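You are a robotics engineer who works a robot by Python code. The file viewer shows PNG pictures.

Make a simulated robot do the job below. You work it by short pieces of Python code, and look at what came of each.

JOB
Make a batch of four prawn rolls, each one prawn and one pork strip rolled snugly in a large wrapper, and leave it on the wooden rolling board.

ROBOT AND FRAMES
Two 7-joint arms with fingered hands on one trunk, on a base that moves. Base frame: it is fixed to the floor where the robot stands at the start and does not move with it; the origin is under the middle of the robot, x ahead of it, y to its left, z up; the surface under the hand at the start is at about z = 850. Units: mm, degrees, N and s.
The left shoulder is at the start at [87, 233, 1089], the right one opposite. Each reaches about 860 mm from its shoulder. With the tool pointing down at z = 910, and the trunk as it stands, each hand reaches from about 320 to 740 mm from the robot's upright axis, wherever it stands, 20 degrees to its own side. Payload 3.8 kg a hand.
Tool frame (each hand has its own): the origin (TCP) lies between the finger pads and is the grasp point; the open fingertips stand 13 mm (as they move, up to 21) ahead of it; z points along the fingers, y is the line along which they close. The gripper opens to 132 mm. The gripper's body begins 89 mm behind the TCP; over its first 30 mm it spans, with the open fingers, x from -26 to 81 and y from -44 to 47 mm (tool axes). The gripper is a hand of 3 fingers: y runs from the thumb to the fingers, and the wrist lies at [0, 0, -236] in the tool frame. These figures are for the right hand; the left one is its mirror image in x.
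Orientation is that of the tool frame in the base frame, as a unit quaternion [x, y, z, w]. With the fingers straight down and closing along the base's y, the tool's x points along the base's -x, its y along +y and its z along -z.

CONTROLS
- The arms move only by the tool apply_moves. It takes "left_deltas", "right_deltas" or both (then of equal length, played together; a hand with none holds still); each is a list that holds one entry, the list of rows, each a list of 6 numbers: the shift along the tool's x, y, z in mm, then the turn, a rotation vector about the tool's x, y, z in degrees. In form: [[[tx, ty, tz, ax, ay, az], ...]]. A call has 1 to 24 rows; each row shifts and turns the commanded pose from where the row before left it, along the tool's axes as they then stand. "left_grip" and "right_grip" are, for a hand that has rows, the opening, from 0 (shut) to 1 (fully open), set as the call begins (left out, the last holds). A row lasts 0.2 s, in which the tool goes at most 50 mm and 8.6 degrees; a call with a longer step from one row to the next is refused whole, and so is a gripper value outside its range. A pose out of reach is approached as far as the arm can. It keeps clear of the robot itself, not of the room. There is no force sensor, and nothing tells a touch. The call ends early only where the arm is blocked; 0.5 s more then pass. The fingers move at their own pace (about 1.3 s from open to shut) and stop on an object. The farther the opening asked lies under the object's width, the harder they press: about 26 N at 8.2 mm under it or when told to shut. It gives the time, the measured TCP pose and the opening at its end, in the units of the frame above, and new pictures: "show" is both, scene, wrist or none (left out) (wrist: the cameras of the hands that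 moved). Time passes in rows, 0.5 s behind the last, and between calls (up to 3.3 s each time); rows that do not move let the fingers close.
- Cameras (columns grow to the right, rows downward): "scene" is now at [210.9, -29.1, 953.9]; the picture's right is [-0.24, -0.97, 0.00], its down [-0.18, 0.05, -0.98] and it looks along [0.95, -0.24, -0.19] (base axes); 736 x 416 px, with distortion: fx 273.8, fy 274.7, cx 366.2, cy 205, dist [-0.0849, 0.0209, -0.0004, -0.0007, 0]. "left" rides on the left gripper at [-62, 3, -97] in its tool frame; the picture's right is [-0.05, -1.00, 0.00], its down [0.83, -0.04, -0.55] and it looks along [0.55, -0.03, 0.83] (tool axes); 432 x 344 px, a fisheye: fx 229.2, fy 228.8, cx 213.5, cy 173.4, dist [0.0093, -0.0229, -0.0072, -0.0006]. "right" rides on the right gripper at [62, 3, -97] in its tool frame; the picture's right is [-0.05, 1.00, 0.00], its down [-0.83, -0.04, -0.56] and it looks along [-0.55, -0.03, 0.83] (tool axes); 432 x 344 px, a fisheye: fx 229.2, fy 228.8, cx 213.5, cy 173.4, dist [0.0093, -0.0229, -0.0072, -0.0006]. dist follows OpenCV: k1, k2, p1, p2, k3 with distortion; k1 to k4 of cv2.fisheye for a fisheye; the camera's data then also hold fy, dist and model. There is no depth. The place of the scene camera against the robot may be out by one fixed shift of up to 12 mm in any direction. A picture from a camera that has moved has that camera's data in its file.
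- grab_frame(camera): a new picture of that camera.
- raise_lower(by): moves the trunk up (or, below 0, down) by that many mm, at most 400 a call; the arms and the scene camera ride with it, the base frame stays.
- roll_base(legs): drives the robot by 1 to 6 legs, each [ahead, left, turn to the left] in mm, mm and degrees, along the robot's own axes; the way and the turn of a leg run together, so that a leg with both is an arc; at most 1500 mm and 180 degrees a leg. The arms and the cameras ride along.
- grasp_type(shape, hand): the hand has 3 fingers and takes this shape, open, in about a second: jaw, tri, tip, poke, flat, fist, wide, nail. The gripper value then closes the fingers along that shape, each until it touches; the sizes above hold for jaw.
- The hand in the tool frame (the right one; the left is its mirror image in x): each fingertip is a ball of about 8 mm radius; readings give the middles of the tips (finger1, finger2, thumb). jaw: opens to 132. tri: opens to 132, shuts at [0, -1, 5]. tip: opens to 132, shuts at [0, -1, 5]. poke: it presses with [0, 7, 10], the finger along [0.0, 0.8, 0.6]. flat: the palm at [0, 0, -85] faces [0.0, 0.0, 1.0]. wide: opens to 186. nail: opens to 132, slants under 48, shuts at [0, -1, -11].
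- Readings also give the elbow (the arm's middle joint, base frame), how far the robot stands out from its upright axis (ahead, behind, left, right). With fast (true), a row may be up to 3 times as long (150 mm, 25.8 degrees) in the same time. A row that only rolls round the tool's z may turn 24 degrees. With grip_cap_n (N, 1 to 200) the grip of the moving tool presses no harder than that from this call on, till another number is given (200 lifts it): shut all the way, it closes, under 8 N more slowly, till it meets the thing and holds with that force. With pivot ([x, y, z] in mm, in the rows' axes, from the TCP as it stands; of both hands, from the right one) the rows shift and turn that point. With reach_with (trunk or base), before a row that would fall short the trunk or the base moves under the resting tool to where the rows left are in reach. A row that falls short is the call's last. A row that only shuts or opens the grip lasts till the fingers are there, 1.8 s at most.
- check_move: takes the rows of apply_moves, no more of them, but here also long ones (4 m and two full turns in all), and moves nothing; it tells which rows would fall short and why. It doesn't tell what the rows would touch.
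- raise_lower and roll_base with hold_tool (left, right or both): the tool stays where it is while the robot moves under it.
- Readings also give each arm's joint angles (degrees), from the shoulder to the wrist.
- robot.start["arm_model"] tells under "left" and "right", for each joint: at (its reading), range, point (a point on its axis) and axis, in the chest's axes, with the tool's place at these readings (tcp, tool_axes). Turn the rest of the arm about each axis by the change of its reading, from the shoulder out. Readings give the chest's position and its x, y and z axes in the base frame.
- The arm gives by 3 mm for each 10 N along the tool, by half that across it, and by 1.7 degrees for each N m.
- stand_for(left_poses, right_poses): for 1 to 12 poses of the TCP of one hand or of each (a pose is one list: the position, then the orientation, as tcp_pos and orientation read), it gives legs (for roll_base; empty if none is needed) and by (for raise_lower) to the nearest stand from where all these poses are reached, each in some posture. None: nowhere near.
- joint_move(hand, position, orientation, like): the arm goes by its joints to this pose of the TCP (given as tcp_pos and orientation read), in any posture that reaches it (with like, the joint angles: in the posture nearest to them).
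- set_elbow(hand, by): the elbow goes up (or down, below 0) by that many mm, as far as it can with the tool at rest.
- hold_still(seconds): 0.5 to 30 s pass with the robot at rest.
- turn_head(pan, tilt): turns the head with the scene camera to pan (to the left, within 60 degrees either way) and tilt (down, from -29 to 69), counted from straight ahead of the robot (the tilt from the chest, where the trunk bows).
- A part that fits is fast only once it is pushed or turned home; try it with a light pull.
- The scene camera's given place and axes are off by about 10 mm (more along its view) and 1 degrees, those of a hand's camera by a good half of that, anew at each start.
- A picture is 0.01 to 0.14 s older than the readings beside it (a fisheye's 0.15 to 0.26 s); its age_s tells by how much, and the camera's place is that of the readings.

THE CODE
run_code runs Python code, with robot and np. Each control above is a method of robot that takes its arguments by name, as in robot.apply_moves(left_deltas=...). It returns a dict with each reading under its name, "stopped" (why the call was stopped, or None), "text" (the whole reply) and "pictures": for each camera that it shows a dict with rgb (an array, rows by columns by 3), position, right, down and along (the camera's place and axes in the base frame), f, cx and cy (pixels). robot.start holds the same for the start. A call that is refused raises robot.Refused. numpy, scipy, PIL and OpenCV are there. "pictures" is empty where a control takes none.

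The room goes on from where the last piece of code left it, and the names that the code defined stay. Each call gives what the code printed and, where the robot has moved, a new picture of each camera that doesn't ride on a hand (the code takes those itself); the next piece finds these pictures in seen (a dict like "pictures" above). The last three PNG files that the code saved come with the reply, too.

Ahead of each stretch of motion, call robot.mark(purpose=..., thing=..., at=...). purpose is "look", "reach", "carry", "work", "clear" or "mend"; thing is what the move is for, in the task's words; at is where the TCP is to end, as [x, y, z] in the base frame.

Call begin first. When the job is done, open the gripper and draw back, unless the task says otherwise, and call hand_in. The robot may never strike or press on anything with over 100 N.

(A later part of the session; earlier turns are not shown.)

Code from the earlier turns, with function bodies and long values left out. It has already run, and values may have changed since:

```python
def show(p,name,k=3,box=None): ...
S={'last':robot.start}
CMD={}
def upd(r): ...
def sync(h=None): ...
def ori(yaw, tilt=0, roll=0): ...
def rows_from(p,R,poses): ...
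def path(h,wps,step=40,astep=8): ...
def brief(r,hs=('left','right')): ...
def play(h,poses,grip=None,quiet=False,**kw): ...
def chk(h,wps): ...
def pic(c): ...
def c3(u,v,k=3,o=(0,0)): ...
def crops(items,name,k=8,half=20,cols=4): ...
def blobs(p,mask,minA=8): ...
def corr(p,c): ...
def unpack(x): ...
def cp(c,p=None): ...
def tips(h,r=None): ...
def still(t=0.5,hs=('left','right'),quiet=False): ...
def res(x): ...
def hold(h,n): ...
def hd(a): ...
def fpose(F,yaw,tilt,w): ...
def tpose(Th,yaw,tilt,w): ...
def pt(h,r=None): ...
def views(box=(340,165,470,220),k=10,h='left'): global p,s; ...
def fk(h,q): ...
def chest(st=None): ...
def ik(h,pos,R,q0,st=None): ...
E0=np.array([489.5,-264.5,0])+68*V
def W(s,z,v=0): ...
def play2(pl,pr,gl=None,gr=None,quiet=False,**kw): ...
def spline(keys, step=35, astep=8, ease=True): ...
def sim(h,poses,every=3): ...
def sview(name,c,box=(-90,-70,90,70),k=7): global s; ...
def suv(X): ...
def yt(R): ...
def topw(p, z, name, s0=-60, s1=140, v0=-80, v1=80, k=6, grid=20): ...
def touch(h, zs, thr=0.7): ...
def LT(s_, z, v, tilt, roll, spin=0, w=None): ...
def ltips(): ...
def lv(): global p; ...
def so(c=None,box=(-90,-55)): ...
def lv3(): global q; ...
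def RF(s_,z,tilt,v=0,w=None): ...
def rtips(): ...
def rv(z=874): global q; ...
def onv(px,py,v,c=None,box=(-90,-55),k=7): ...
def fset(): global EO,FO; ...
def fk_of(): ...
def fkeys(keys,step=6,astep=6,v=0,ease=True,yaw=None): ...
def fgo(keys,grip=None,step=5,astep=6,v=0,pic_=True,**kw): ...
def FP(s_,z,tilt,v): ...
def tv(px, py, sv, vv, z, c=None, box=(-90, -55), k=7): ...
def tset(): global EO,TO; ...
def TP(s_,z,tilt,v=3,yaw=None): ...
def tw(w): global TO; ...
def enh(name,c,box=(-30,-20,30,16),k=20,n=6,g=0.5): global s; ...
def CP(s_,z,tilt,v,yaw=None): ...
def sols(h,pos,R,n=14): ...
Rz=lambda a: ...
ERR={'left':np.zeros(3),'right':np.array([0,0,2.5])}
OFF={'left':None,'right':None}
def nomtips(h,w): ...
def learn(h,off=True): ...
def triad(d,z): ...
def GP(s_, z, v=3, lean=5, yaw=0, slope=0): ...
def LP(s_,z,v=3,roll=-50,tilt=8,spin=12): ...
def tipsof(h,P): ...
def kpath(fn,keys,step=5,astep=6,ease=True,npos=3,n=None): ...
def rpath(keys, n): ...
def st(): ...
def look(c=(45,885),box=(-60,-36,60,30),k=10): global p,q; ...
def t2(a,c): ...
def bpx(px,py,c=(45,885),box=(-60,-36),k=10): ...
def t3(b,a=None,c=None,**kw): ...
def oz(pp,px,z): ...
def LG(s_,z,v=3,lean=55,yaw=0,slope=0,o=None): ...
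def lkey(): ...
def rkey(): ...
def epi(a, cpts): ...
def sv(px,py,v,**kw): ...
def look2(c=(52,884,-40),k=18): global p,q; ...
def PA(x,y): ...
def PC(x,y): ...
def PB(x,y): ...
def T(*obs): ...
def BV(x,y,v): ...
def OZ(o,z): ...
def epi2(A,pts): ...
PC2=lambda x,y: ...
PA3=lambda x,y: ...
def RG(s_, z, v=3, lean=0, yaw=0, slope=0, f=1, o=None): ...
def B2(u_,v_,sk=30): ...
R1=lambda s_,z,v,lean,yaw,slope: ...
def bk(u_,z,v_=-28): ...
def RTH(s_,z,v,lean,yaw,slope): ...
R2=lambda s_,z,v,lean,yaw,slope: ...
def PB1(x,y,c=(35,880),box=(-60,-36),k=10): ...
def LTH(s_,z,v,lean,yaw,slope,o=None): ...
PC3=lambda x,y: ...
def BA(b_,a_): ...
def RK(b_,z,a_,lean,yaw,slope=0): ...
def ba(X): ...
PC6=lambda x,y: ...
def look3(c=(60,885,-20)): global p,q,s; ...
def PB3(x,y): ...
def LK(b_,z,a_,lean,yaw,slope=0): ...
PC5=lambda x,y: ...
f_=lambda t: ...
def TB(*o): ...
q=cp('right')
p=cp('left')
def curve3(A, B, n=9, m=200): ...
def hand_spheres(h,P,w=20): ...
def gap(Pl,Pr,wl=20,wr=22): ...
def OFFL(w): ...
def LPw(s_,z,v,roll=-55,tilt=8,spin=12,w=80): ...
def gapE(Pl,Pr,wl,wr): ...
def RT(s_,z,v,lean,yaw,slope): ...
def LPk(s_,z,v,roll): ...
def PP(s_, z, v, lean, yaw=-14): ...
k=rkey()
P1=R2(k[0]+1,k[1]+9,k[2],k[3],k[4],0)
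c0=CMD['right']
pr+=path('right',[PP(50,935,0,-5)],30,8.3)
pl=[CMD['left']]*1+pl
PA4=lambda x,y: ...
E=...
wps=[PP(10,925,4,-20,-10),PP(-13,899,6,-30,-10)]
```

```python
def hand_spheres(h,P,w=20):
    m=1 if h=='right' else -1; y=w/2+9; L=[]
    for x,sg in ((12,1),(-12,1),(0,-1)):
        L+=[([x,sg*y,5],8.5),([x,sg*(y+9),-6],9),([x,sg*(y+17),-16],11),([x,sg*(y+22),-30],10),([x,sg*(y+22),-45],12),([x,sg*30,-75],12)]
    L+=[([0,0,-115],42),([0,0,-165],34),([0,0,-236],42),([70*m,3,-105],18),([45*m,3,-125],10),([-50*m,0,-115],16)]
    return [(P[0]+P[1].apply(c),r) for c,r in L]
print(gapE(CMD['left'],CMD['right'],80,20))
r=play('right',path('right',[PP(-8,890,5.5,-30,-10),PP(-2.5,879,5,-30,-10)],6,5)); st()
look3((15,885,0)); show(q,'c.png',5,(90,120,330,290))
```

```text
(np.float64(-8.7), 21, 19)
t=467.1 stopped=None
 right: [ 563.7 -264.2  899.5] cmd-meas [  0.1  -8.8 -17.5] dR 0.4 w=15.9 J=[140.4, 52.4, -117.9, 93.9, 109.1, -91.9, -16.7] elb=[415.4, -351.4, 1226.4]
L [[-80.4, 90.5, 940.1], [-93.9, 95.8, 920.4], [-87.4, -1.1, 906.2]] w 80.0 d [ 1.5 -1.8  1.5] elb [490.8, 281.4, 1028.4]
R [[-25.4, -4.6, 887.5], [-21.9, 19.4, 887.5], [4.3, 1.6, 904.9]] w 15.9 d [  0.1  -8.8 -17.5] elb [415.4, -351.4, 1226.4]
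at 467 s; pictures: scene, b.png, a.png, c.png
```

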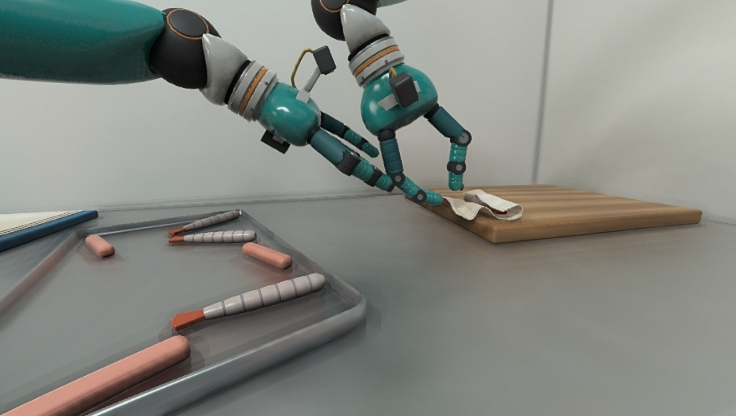

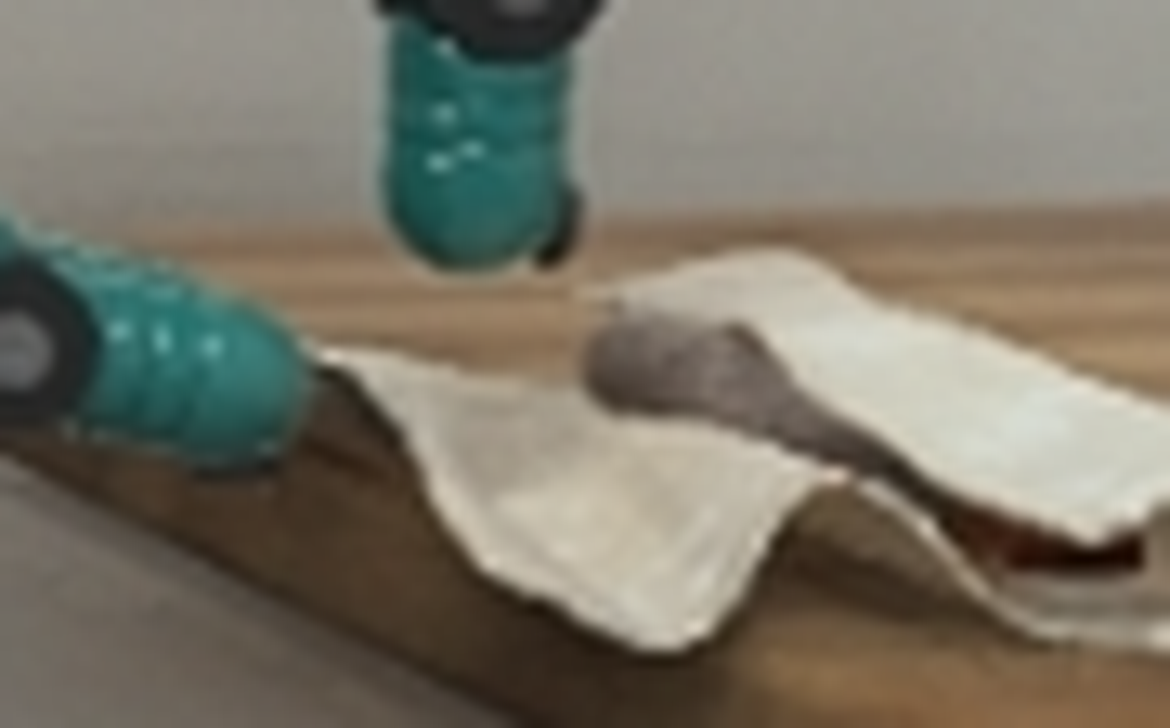

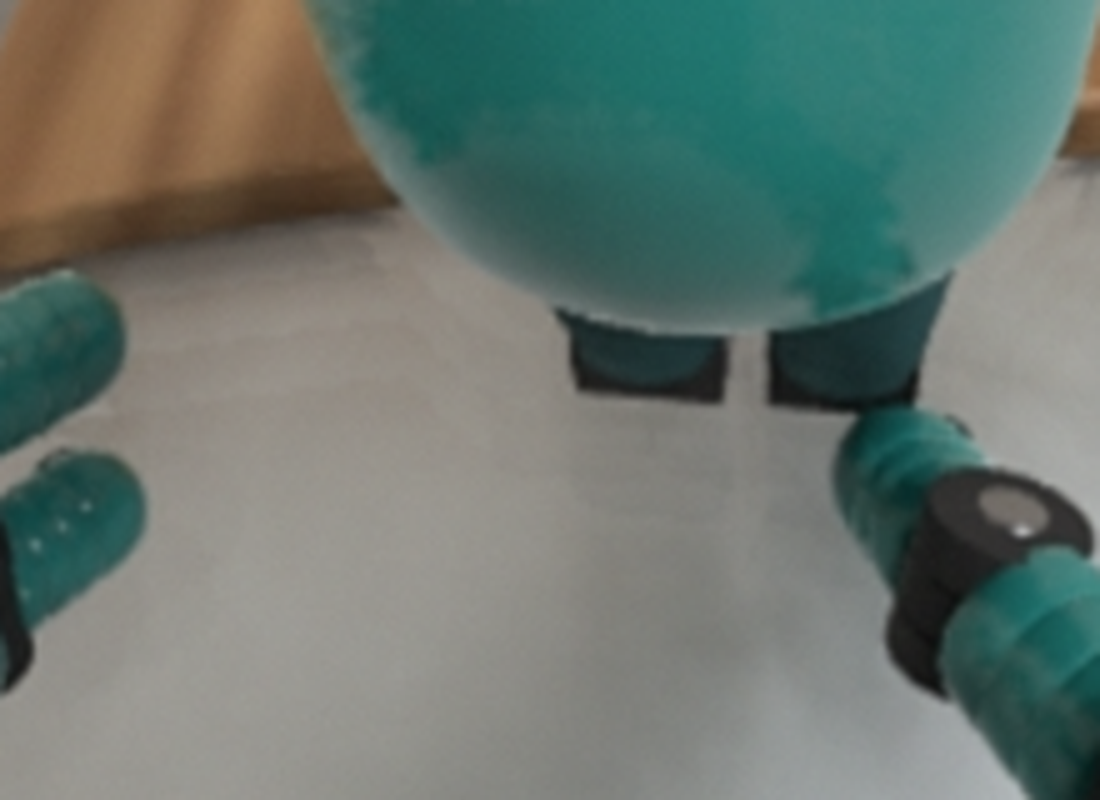

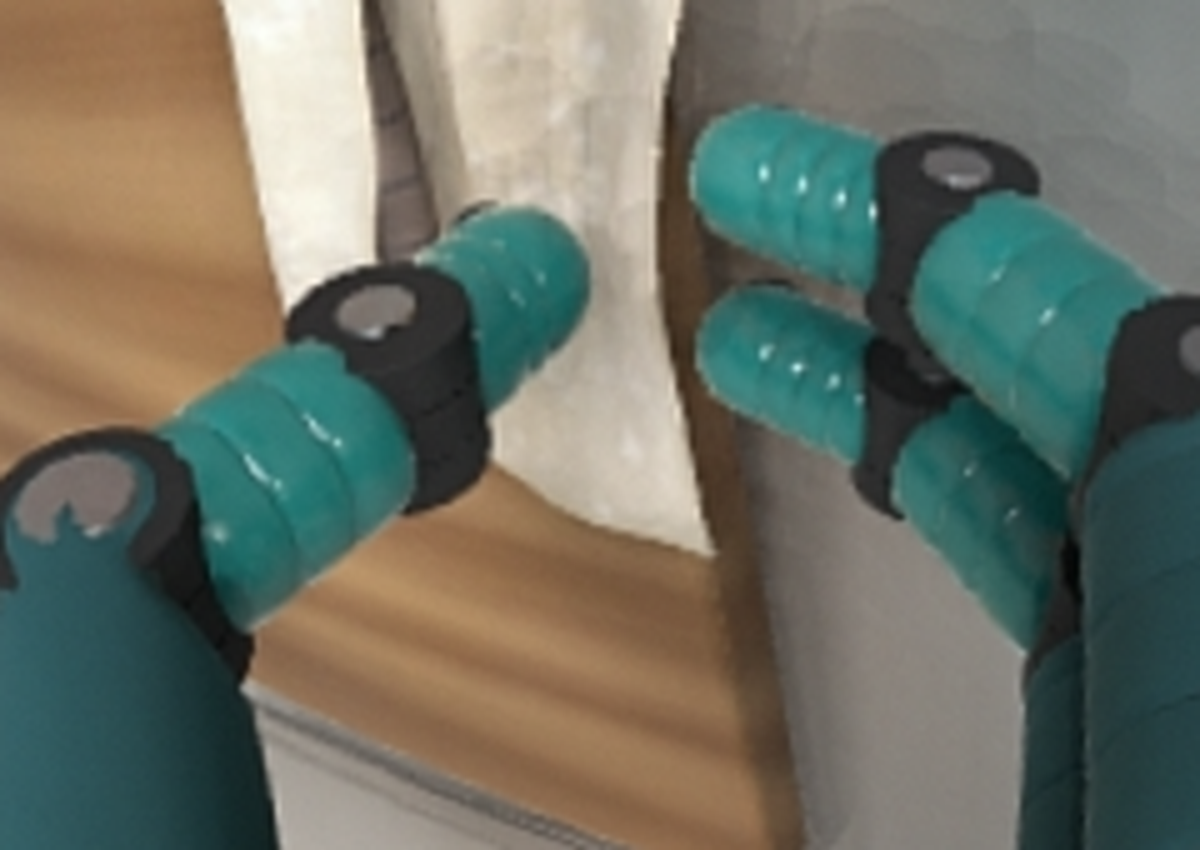

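```python
print(r['text'][:1500])
def play(h,poses,grip=None,quiet=False,**kw):
    r=None
    for i in range(0,len(poses),24):
        ch=poses[i:i+24]
        a={h+'_deltas':[rows_from(*CMD[h],ch)]}
        if grip is not None and i==0: a[h+'_grip']=float(grip)
        r=upd(robot.apply_moves(**a,**kw))
        CMD[h]=(np.array(ch[-1][0],float),ch[-1][1])
        if r['stopped'] or 'short' in r['text']:
            print(r['text'][:700]); sync(h); ERR[h]=np.zeros(3); break
    if not quiet: brief(r,(h,))
    return r
```

```text
time_s: 467.1
left_tcp_pos: [616.8, -193.3, 921.0]
left_orientation: [0.703, 0.517, -0.292, 0.392]
left_grip_width: 80.0
left_shape: tip
left_fingertips: [[-12.1, 48.0, 5.2], [12.4, 48.3, 4.9], [0.2, -49.1, 4.6]]
left_joint angles: [101.7, 39.5, -65.6, 85.8, 107.7, -39.3, 41.6]
left_elbow: [490.8, 281.4, 1028.4]
right_tcp_pos: [563.7, -264.2, 899.5]
right_orientation: [0.161, 0.952, -0.256, -0.042]
right_grip_width: 15.9
right_shape: tip
right_fingertips: [[11.8, 15.5, 4.8], [-12.5, 16.1, 4.6], [0.6, -17.6, 4.0]]
right_joint angles: [140.4, 52.4, -117.9, 93.9, 109.1, -91.9, -16.7]
right_elbow: [415.4, -351.4, 1226.4]
right hand out of reach, approached as far as the arm can: row 2 (row 2: the arm would meet the other arm; short by 6.0 mm and 0.0 degrees)
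right joints allow a turn about the tool's z of: [200.0, -160.0]
trunk travel left (down, up): [-376.0, 105.0]
robot x, y, heading: [70.4, 2.6, -3.7]
stands out: [627.0, 280.0, 373.0, 405.0]
chest position: [113.2, -0.6, 1074.3]
chest axes: [[0.8911, -0.0611, -0.4497], [0.0684, 0.9977, 0.0], [0.4486, -0.0308, 0.8932]]
head pan, tilt: [-17.9, 12.0]
at 467 s; pictures: none, as the robot has not moved
```

```python
sync('right'); ERR['right']=np.zeros(3); learn('left',off=False)
pl=kpath(LPk,[[-87.4,906,-1,-58],[-140,915,0,-60]],step=20)
pr=[CMD['right']]*2+path('right',[PP(-4.5,882.5,5.2,-30,-10)],6,5)
r=play2(pl,pr); st(); learn('right'); print(OFF['right'])
look3((15,885,0)); show(q,'c.png',5,(90,120,330,290))
```

```text
t=468.6 stopped=None
 left: [ 629.3 -144.7  929.5] cmd-meas [-0.8  1.4  1.1] dR 0.3 w=80.4 J=[97.2, 45.8, -60.8, 89.1, 111.6, -41.6, 36.3] elb=[483.0, 320.7, 1023.2]
 right: [ 562.5 -268.3  886.2] cmd-meas [ 0.8 -1.3 -0.1] dR 0.4 w=16.2 J=[139.8, 52.4, -119.4, 94.5, 108.7, -90.0, -16.1] elb=[415.7, -350.6, 1220.6]
L [[-131.3, 94.8, 949.1], [-144.1, 100.1, 928.9], [-135.3, 2.8, 914.4]] w 80.4 d [-0.8  1.4  1.1] elb [483.0, 320.7, 1023.2]
R [[-21.7, -5.2, 873.0], [-17.6, 19.1, 874.3], [8.6, 1.0, 891.5]] w 16.2 d [ 0.8 -1.3 -0.1] elb [415.7, -350.6, 1220.6]
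[[ 12.1  16.5   5.7]
 [-12.5  16.1   4.6]
 [  0.6 -17.6   4. ]]
at 469 s; pictures: scene, b.png, a.png, c.png
```

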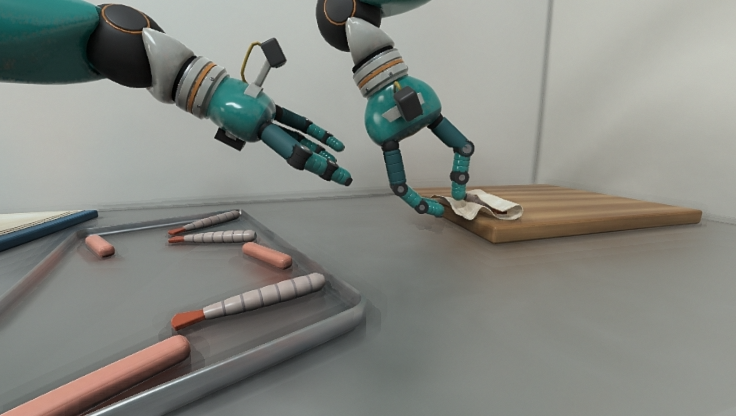

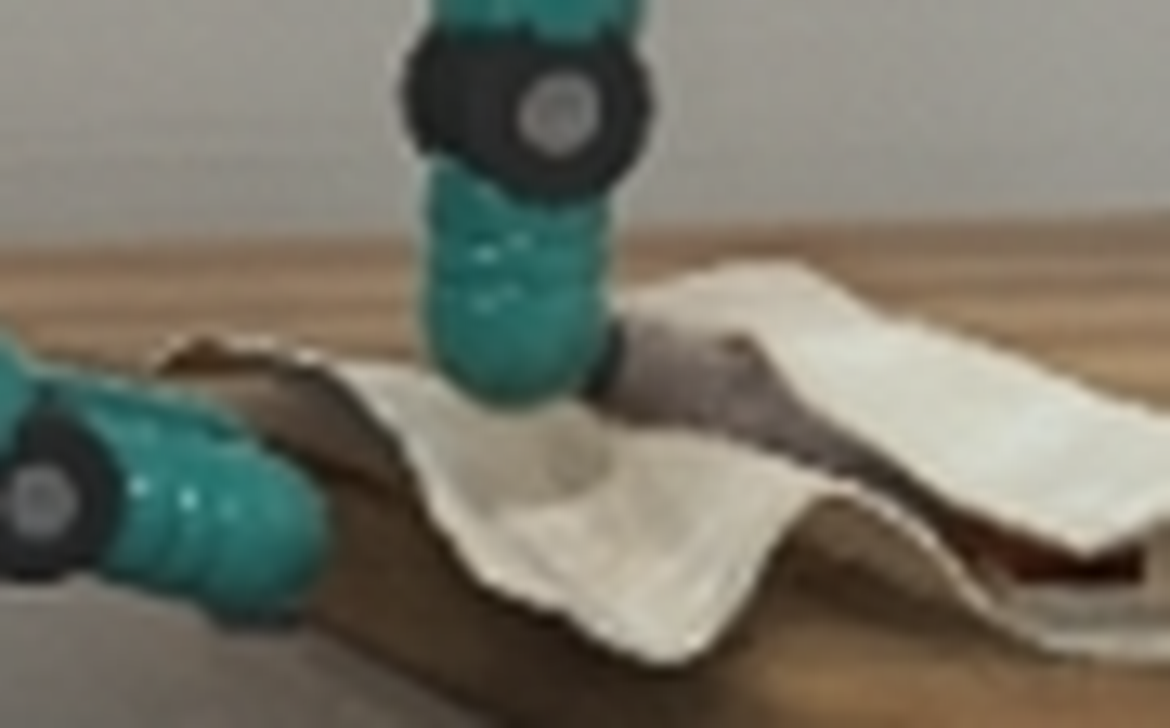

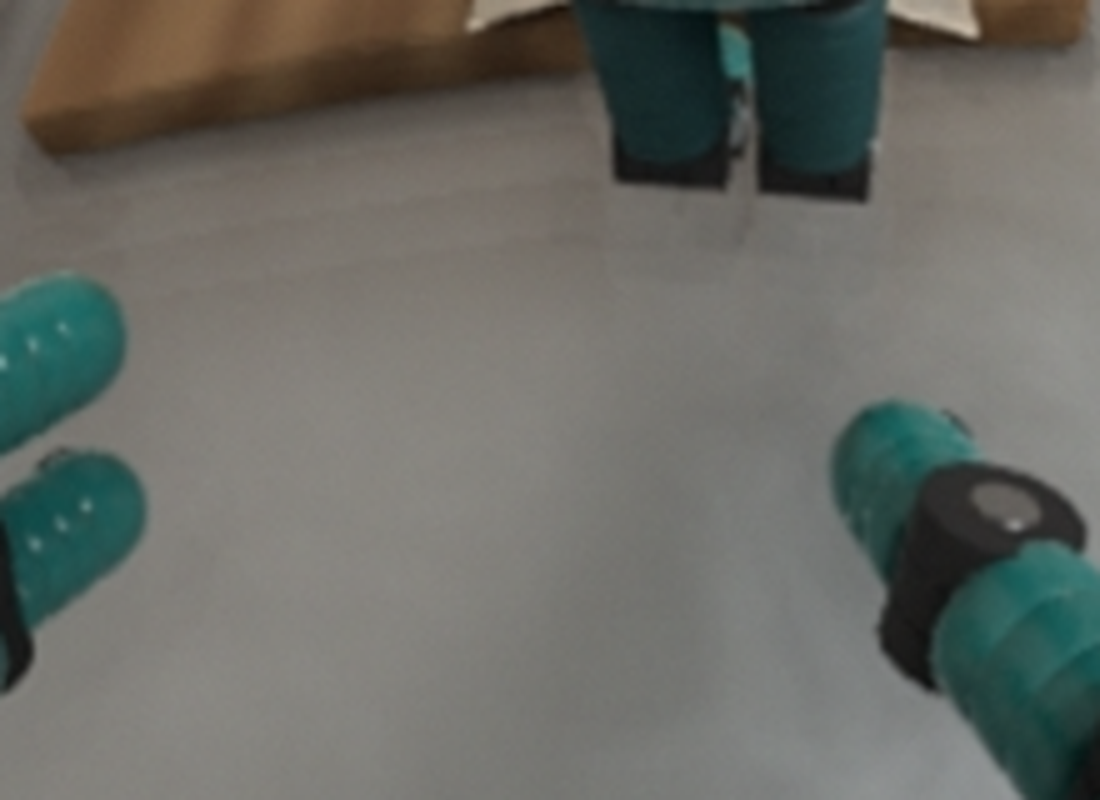

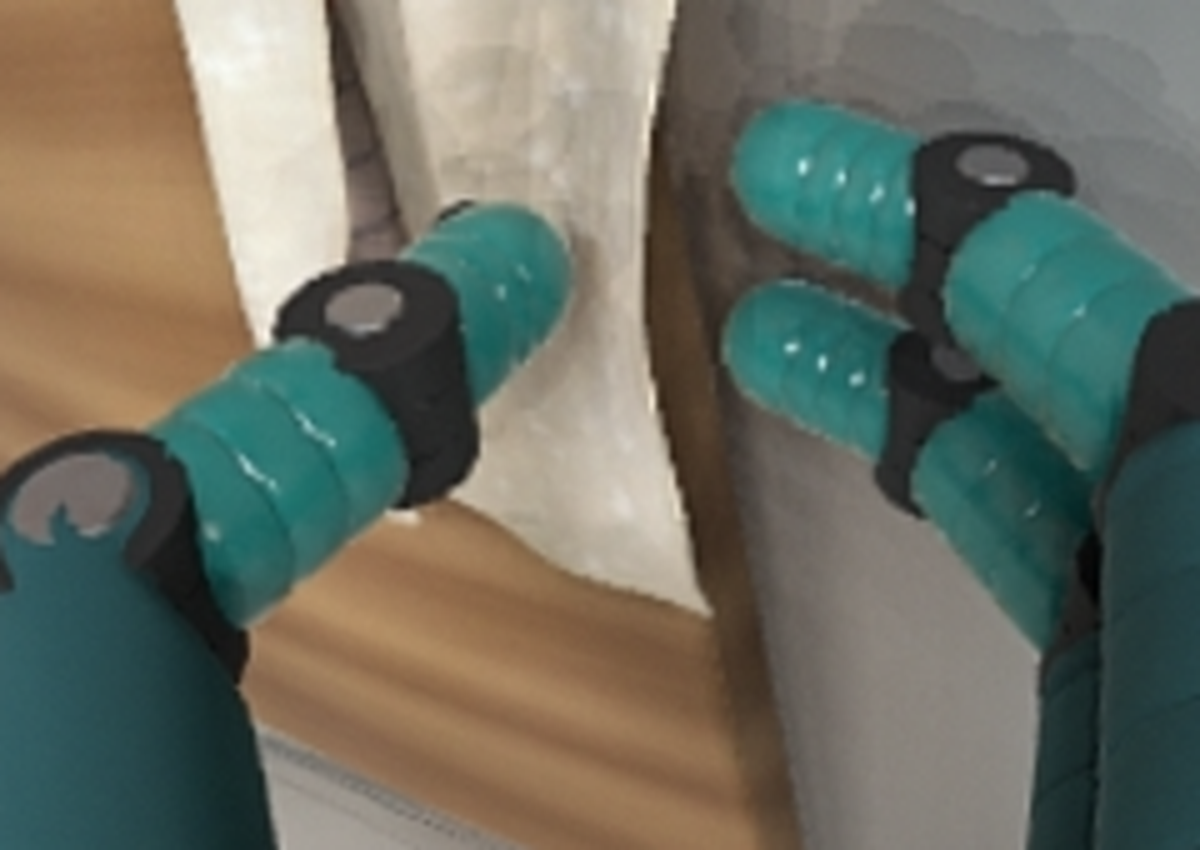

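```python
r=play('right',path('right',[PP(0,876.8,5,-30,-10)],4,5),quiet=True)
r=play('right',[CMD['right']]*3,grip=0,grip_cap_n=5); st(); print(S['last']['right_fingertips'])
look3((15,885,0)); show(q,'c.png',5,(90,120,330,290))
```

```text
t=471.0 stopped=None
 right: [ 563.8 -275.2  882.7] cmd-meas [-0.6 -0.1 -2.3] dR 0.2 w=0.0 J=[139.3, 53.1, -119.7, 94.5, 107.9, -89.6, -16.6] elb=[416.1, -357.9, 1218.5]
L [[-131.1, 94.8, 949.1], [-143.9, 100.2, 928.9], [-135.1, 2.8, 914.4]] w 80.4 d [-0.8  1.6  1.1] elb [483.0, 320.7, 1023.2]
R [[-5.8, -3.9, 874.8], [-0.6, 19.3, 875.5], [6.4, 5.8, 881.8]] w 0.0 d [-0.6 -0.1 -2.3] elb [416.1, -357.9, 1218.5]
[[11.5, 5.8, 5.8], [-12.2, 4.5, 5.7], [-0.2, -6.7, 4.9]]
at 471 s; pictures: scene, b.png, a.png, c.png
```

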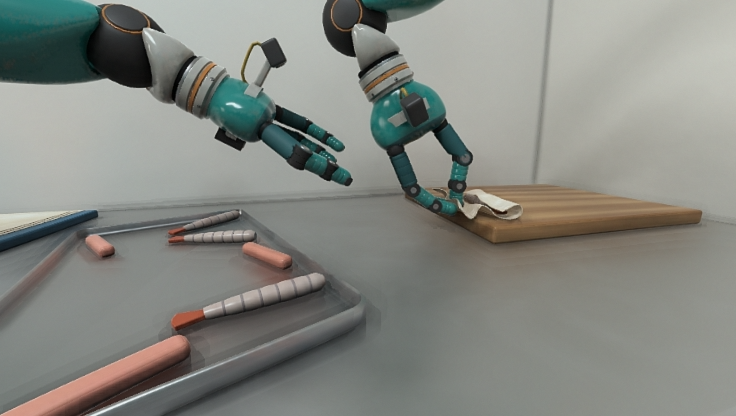

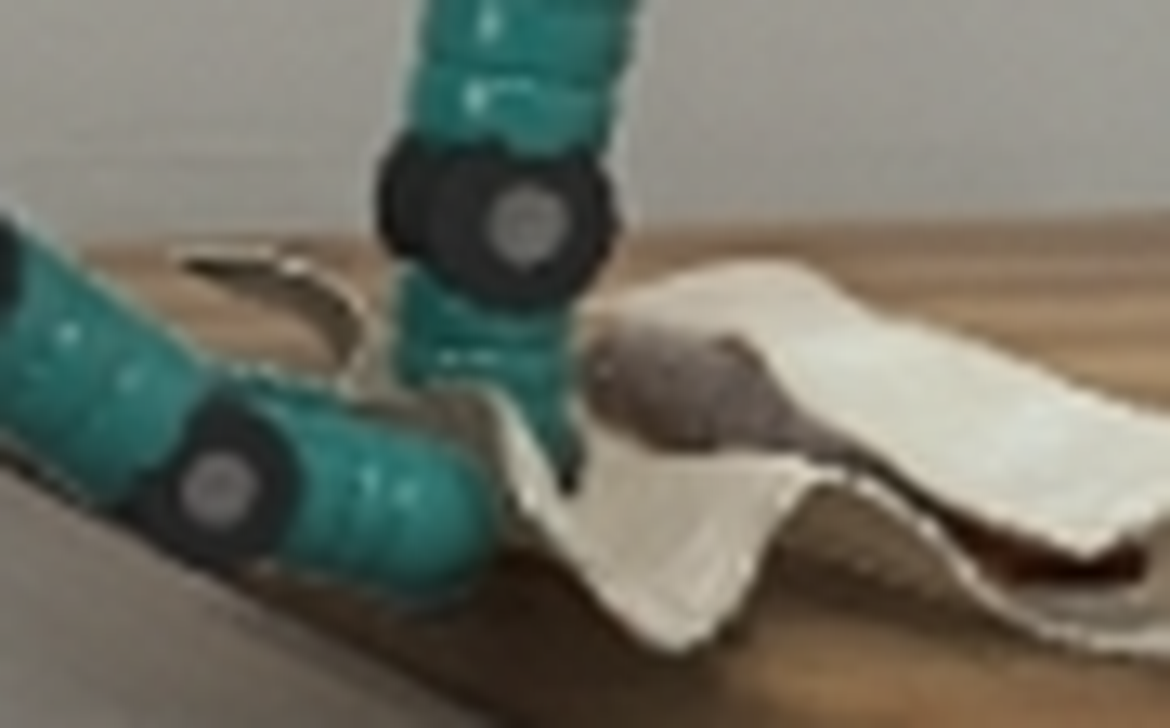

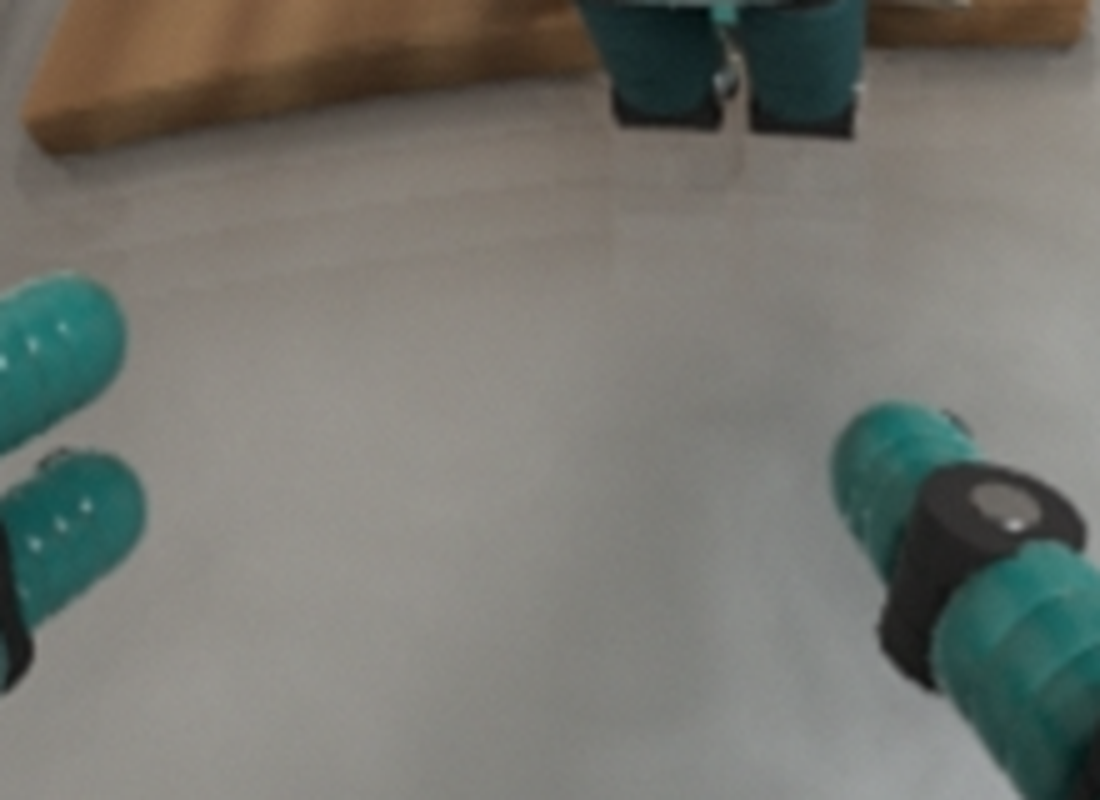

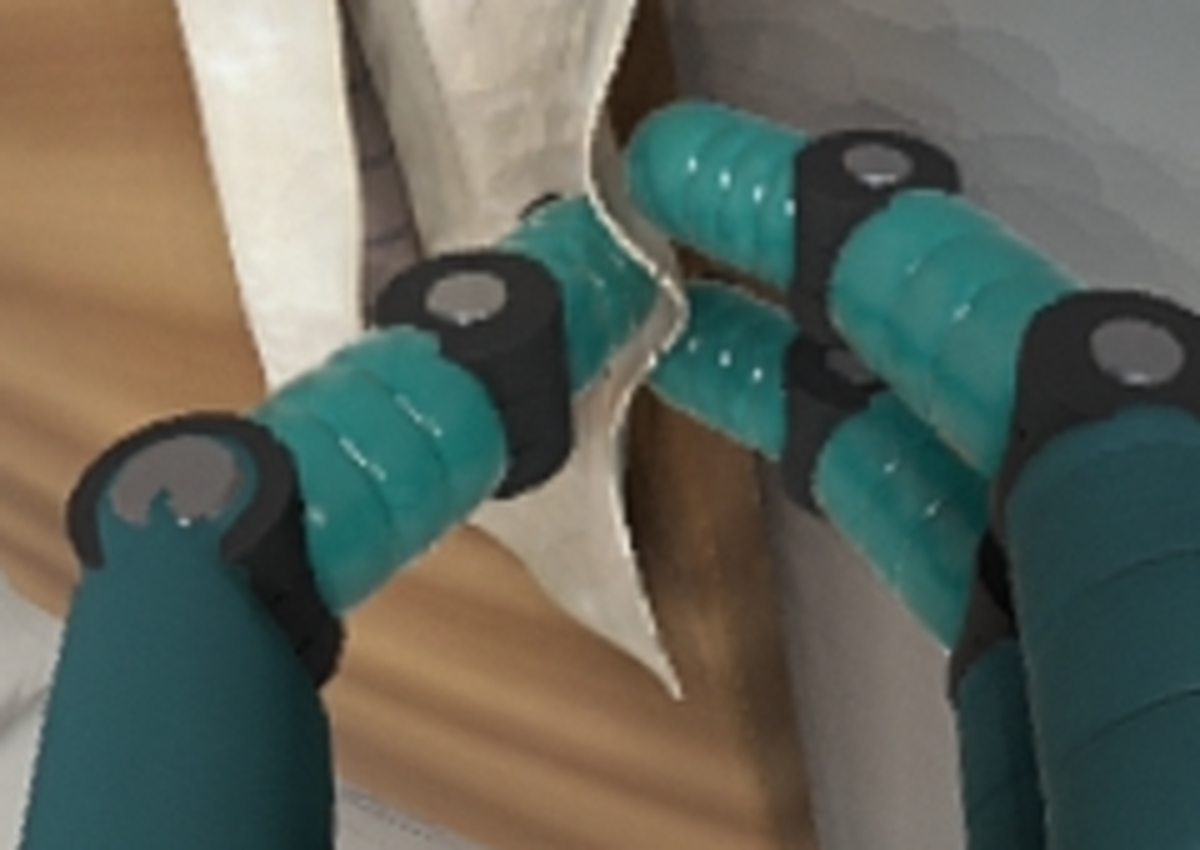

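```python
learn('right',off=False)
def vv(s_): return 6.5-0.2*(s_-1.5)
keys=[[1.7,878.4,6.5,-30,-10],[-2.5,888.5,7,-29,-10],[8,904,vv(8),-22,-11],[23,912.5,vv(23),-10,-12],[33,914.5,vv(33),0,-12]]
pr=kpath(PP,keys,step=6,astep=5)
print(suv(pr[0][0]-CMD['right'][0]+E0))
robot.mark(purpose='work',thing='wrapper of roll 1',at=pr[-1][0].round().tolist())
r=play('right',pr); st(); look3((35,890,0)); show(q,'c.png',3); show(p,'a.png',4,(130,0,400,200))
```

```text
[-0.8  0.1  1.6]
t=473.7 stopped=None
 right: [ 552.  -306.4  918.4] cmd-meas [-1.1 -1.6 -1.7] dR 0.3 w=0.0 J=[141.3, 81.6, -113.6, 106.4, 111.0, -75.5, -27.0] elb=[315.4, -477.2, 1218.1]
L [[-131.2, 94.7, 948.9], [-144.0, 100.0, 928.7], [-135.2, 2.7, 914.2]] w 80.4 d [-0.7  1.5  1.3] elb [482.5, 322.5, 1023.6]
R [[22.9, -9.5, 912.6], [29.1, 13.5, 912.8], [37.6, -0.6, 913.5]] w 0.0 d [-1.1 -1.6 -1.7] elb [315.4, -477.2, 1218.1]
at 474 s; pictures: scene, b.png, c.png, a.png
```

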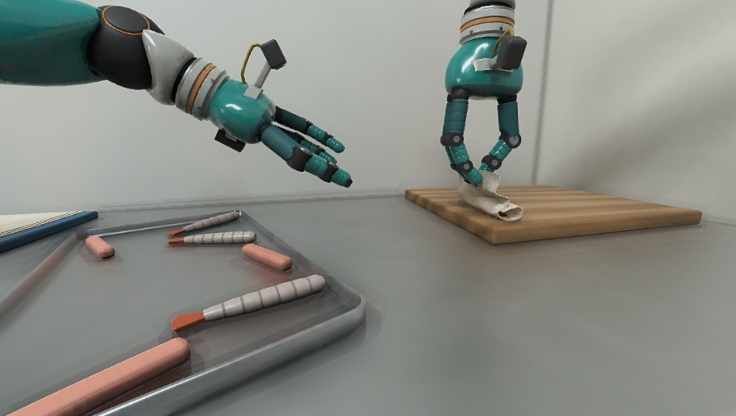

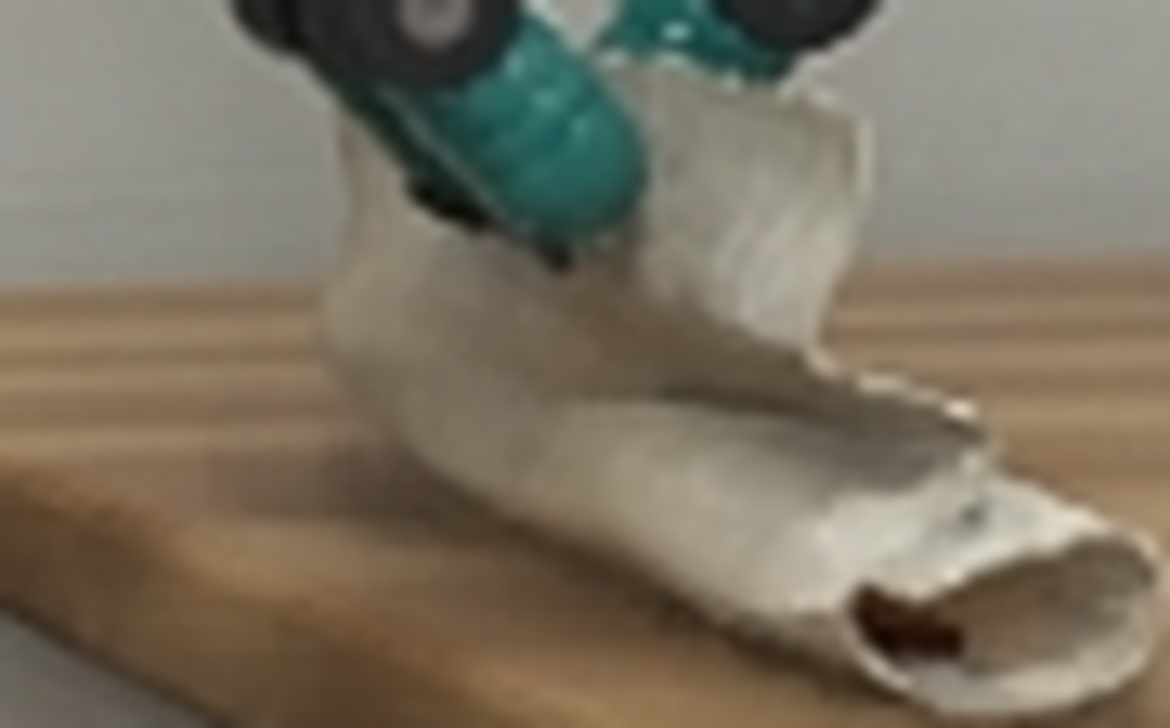

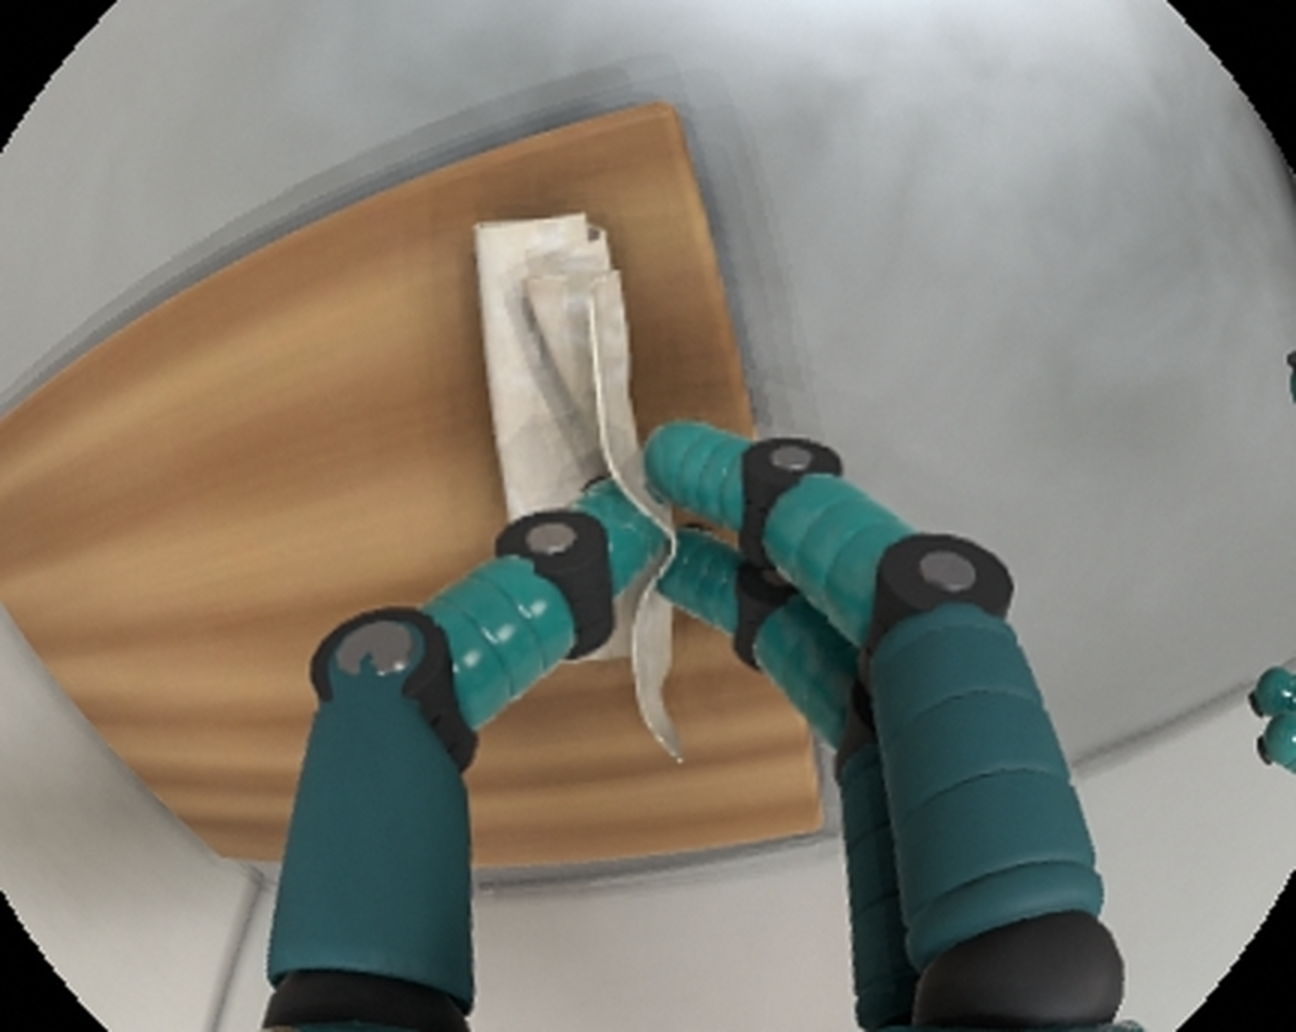

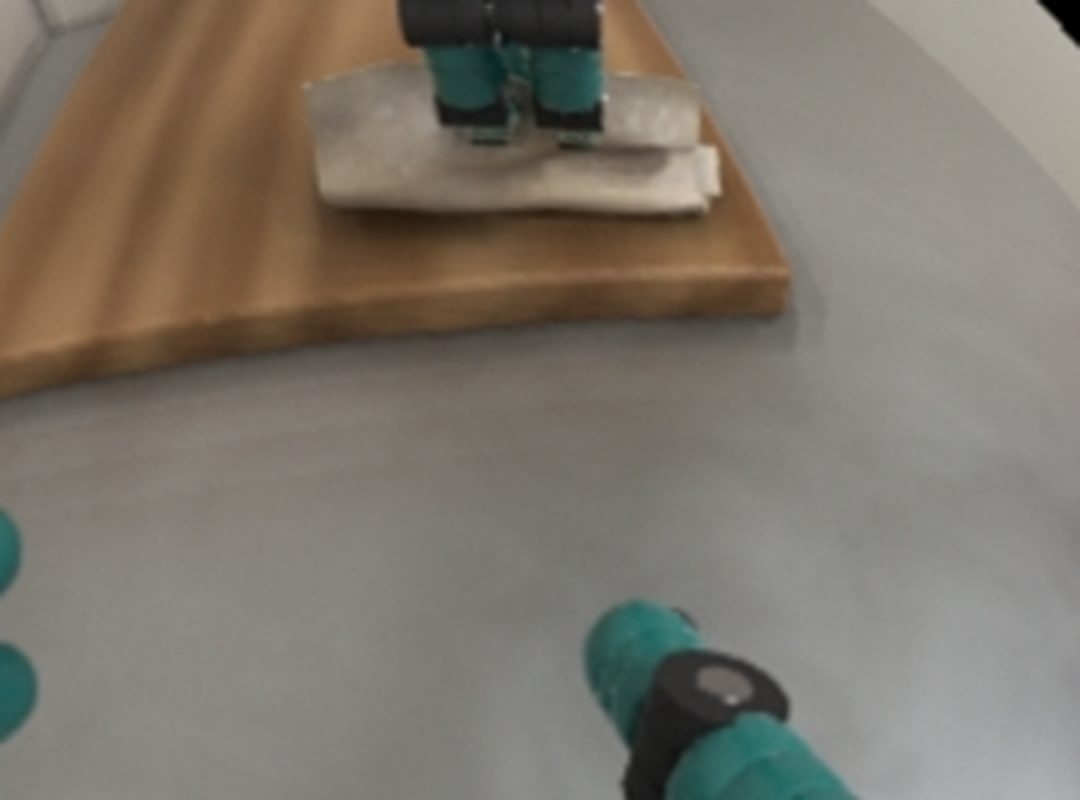

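```python
keys=[[33,914.5,vv(33),0,-12],[52,911,vv(52),14,-12],[65,901,vv(65),24,-12],[70,894.5,vv(70),28,-12]]
pr=kpath(PP,keys,step=5,astep=4)
pl=kpath(LPk,[[-135.2,914,2.7,-60],[-60,915,0,-60],[12,908,-3,-60]],n=len(pr))
print([gapE(a,b,80,0)[0] for a,b in zip(pl,pr)], gapE(LP(42,893,-8,-60),pr[-1],80,20))
r=chk('right',[pr[3],pr[6],pr[-1]])
```

```text
[np.float64(109.6), np.float64(101.6), np.float64(93.4), np.float64(85.2), np.float64(76.8), np.float64(67.7), np.float64(58.1), np.float64(48.5), np.float64(38.6), np.float64(27.2)] (np.float64(-1.8), 12, 0)
every row is in reach
right fingertips at the last pose, as now bent (base frame): [[529.0, -333.0, 895.0], [551.0, -342.0, 895.0], [536.0, -348.0, 890.0]]
at 474 s; pictures: scene
```

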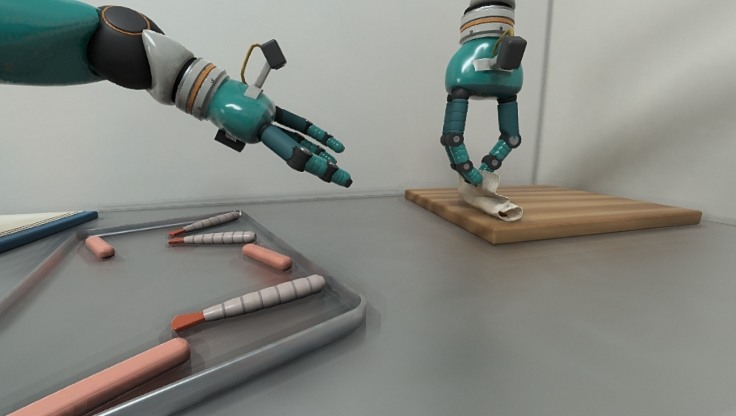

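```python
robot.mark(purpose='work',thing='wrapper of roll 1',at=pr[-1][0].round().tolist())
r=play2(pl,pr); st(); look3((55,888,0)); show(q,'c.png',3); show(p,'a.png',4,(130,50,400,250))
```

```text
t=476.3 stopped=None
 left: [ 599.9 -293.4  921.6] cmd-meas [0.6 0.7 2. ] dR 0.3 w=80.4 J=[106.0, 24.4, -68.0, 73.9, 103.2, -35.0, 46.0] elb=[492.4, 194.7, 1032.6]
 right: [ 539.3 -344.1  896.6] cmd-meas [-2.6 -1.2 -0.2] dR 0.3 w=0.0 J=[129.8, 102.3, -111.3, 108.2, 126.0, -56.7, -54.3] elb=[219.8, -538.5, 1172.3]
L [[20.2, 90.3, 941.2], [7.4, 95.7, 921.0], [16.2, -1.7, 906.5]] w 80.4 d [0.6 0.7 2. ] elb [492.4, 194.7, 1032.6]
R [[60.2, -15.4, 894.2], [66.3, 7.6, 893.7], [73.8, -6.3, 889.1]] w 0.0 d [-2.6 -1.2 -0.2] elb [219.8, -538.5, 1172.3]
at 476 s; pictures: scene, b.png, c.png, a.png
```

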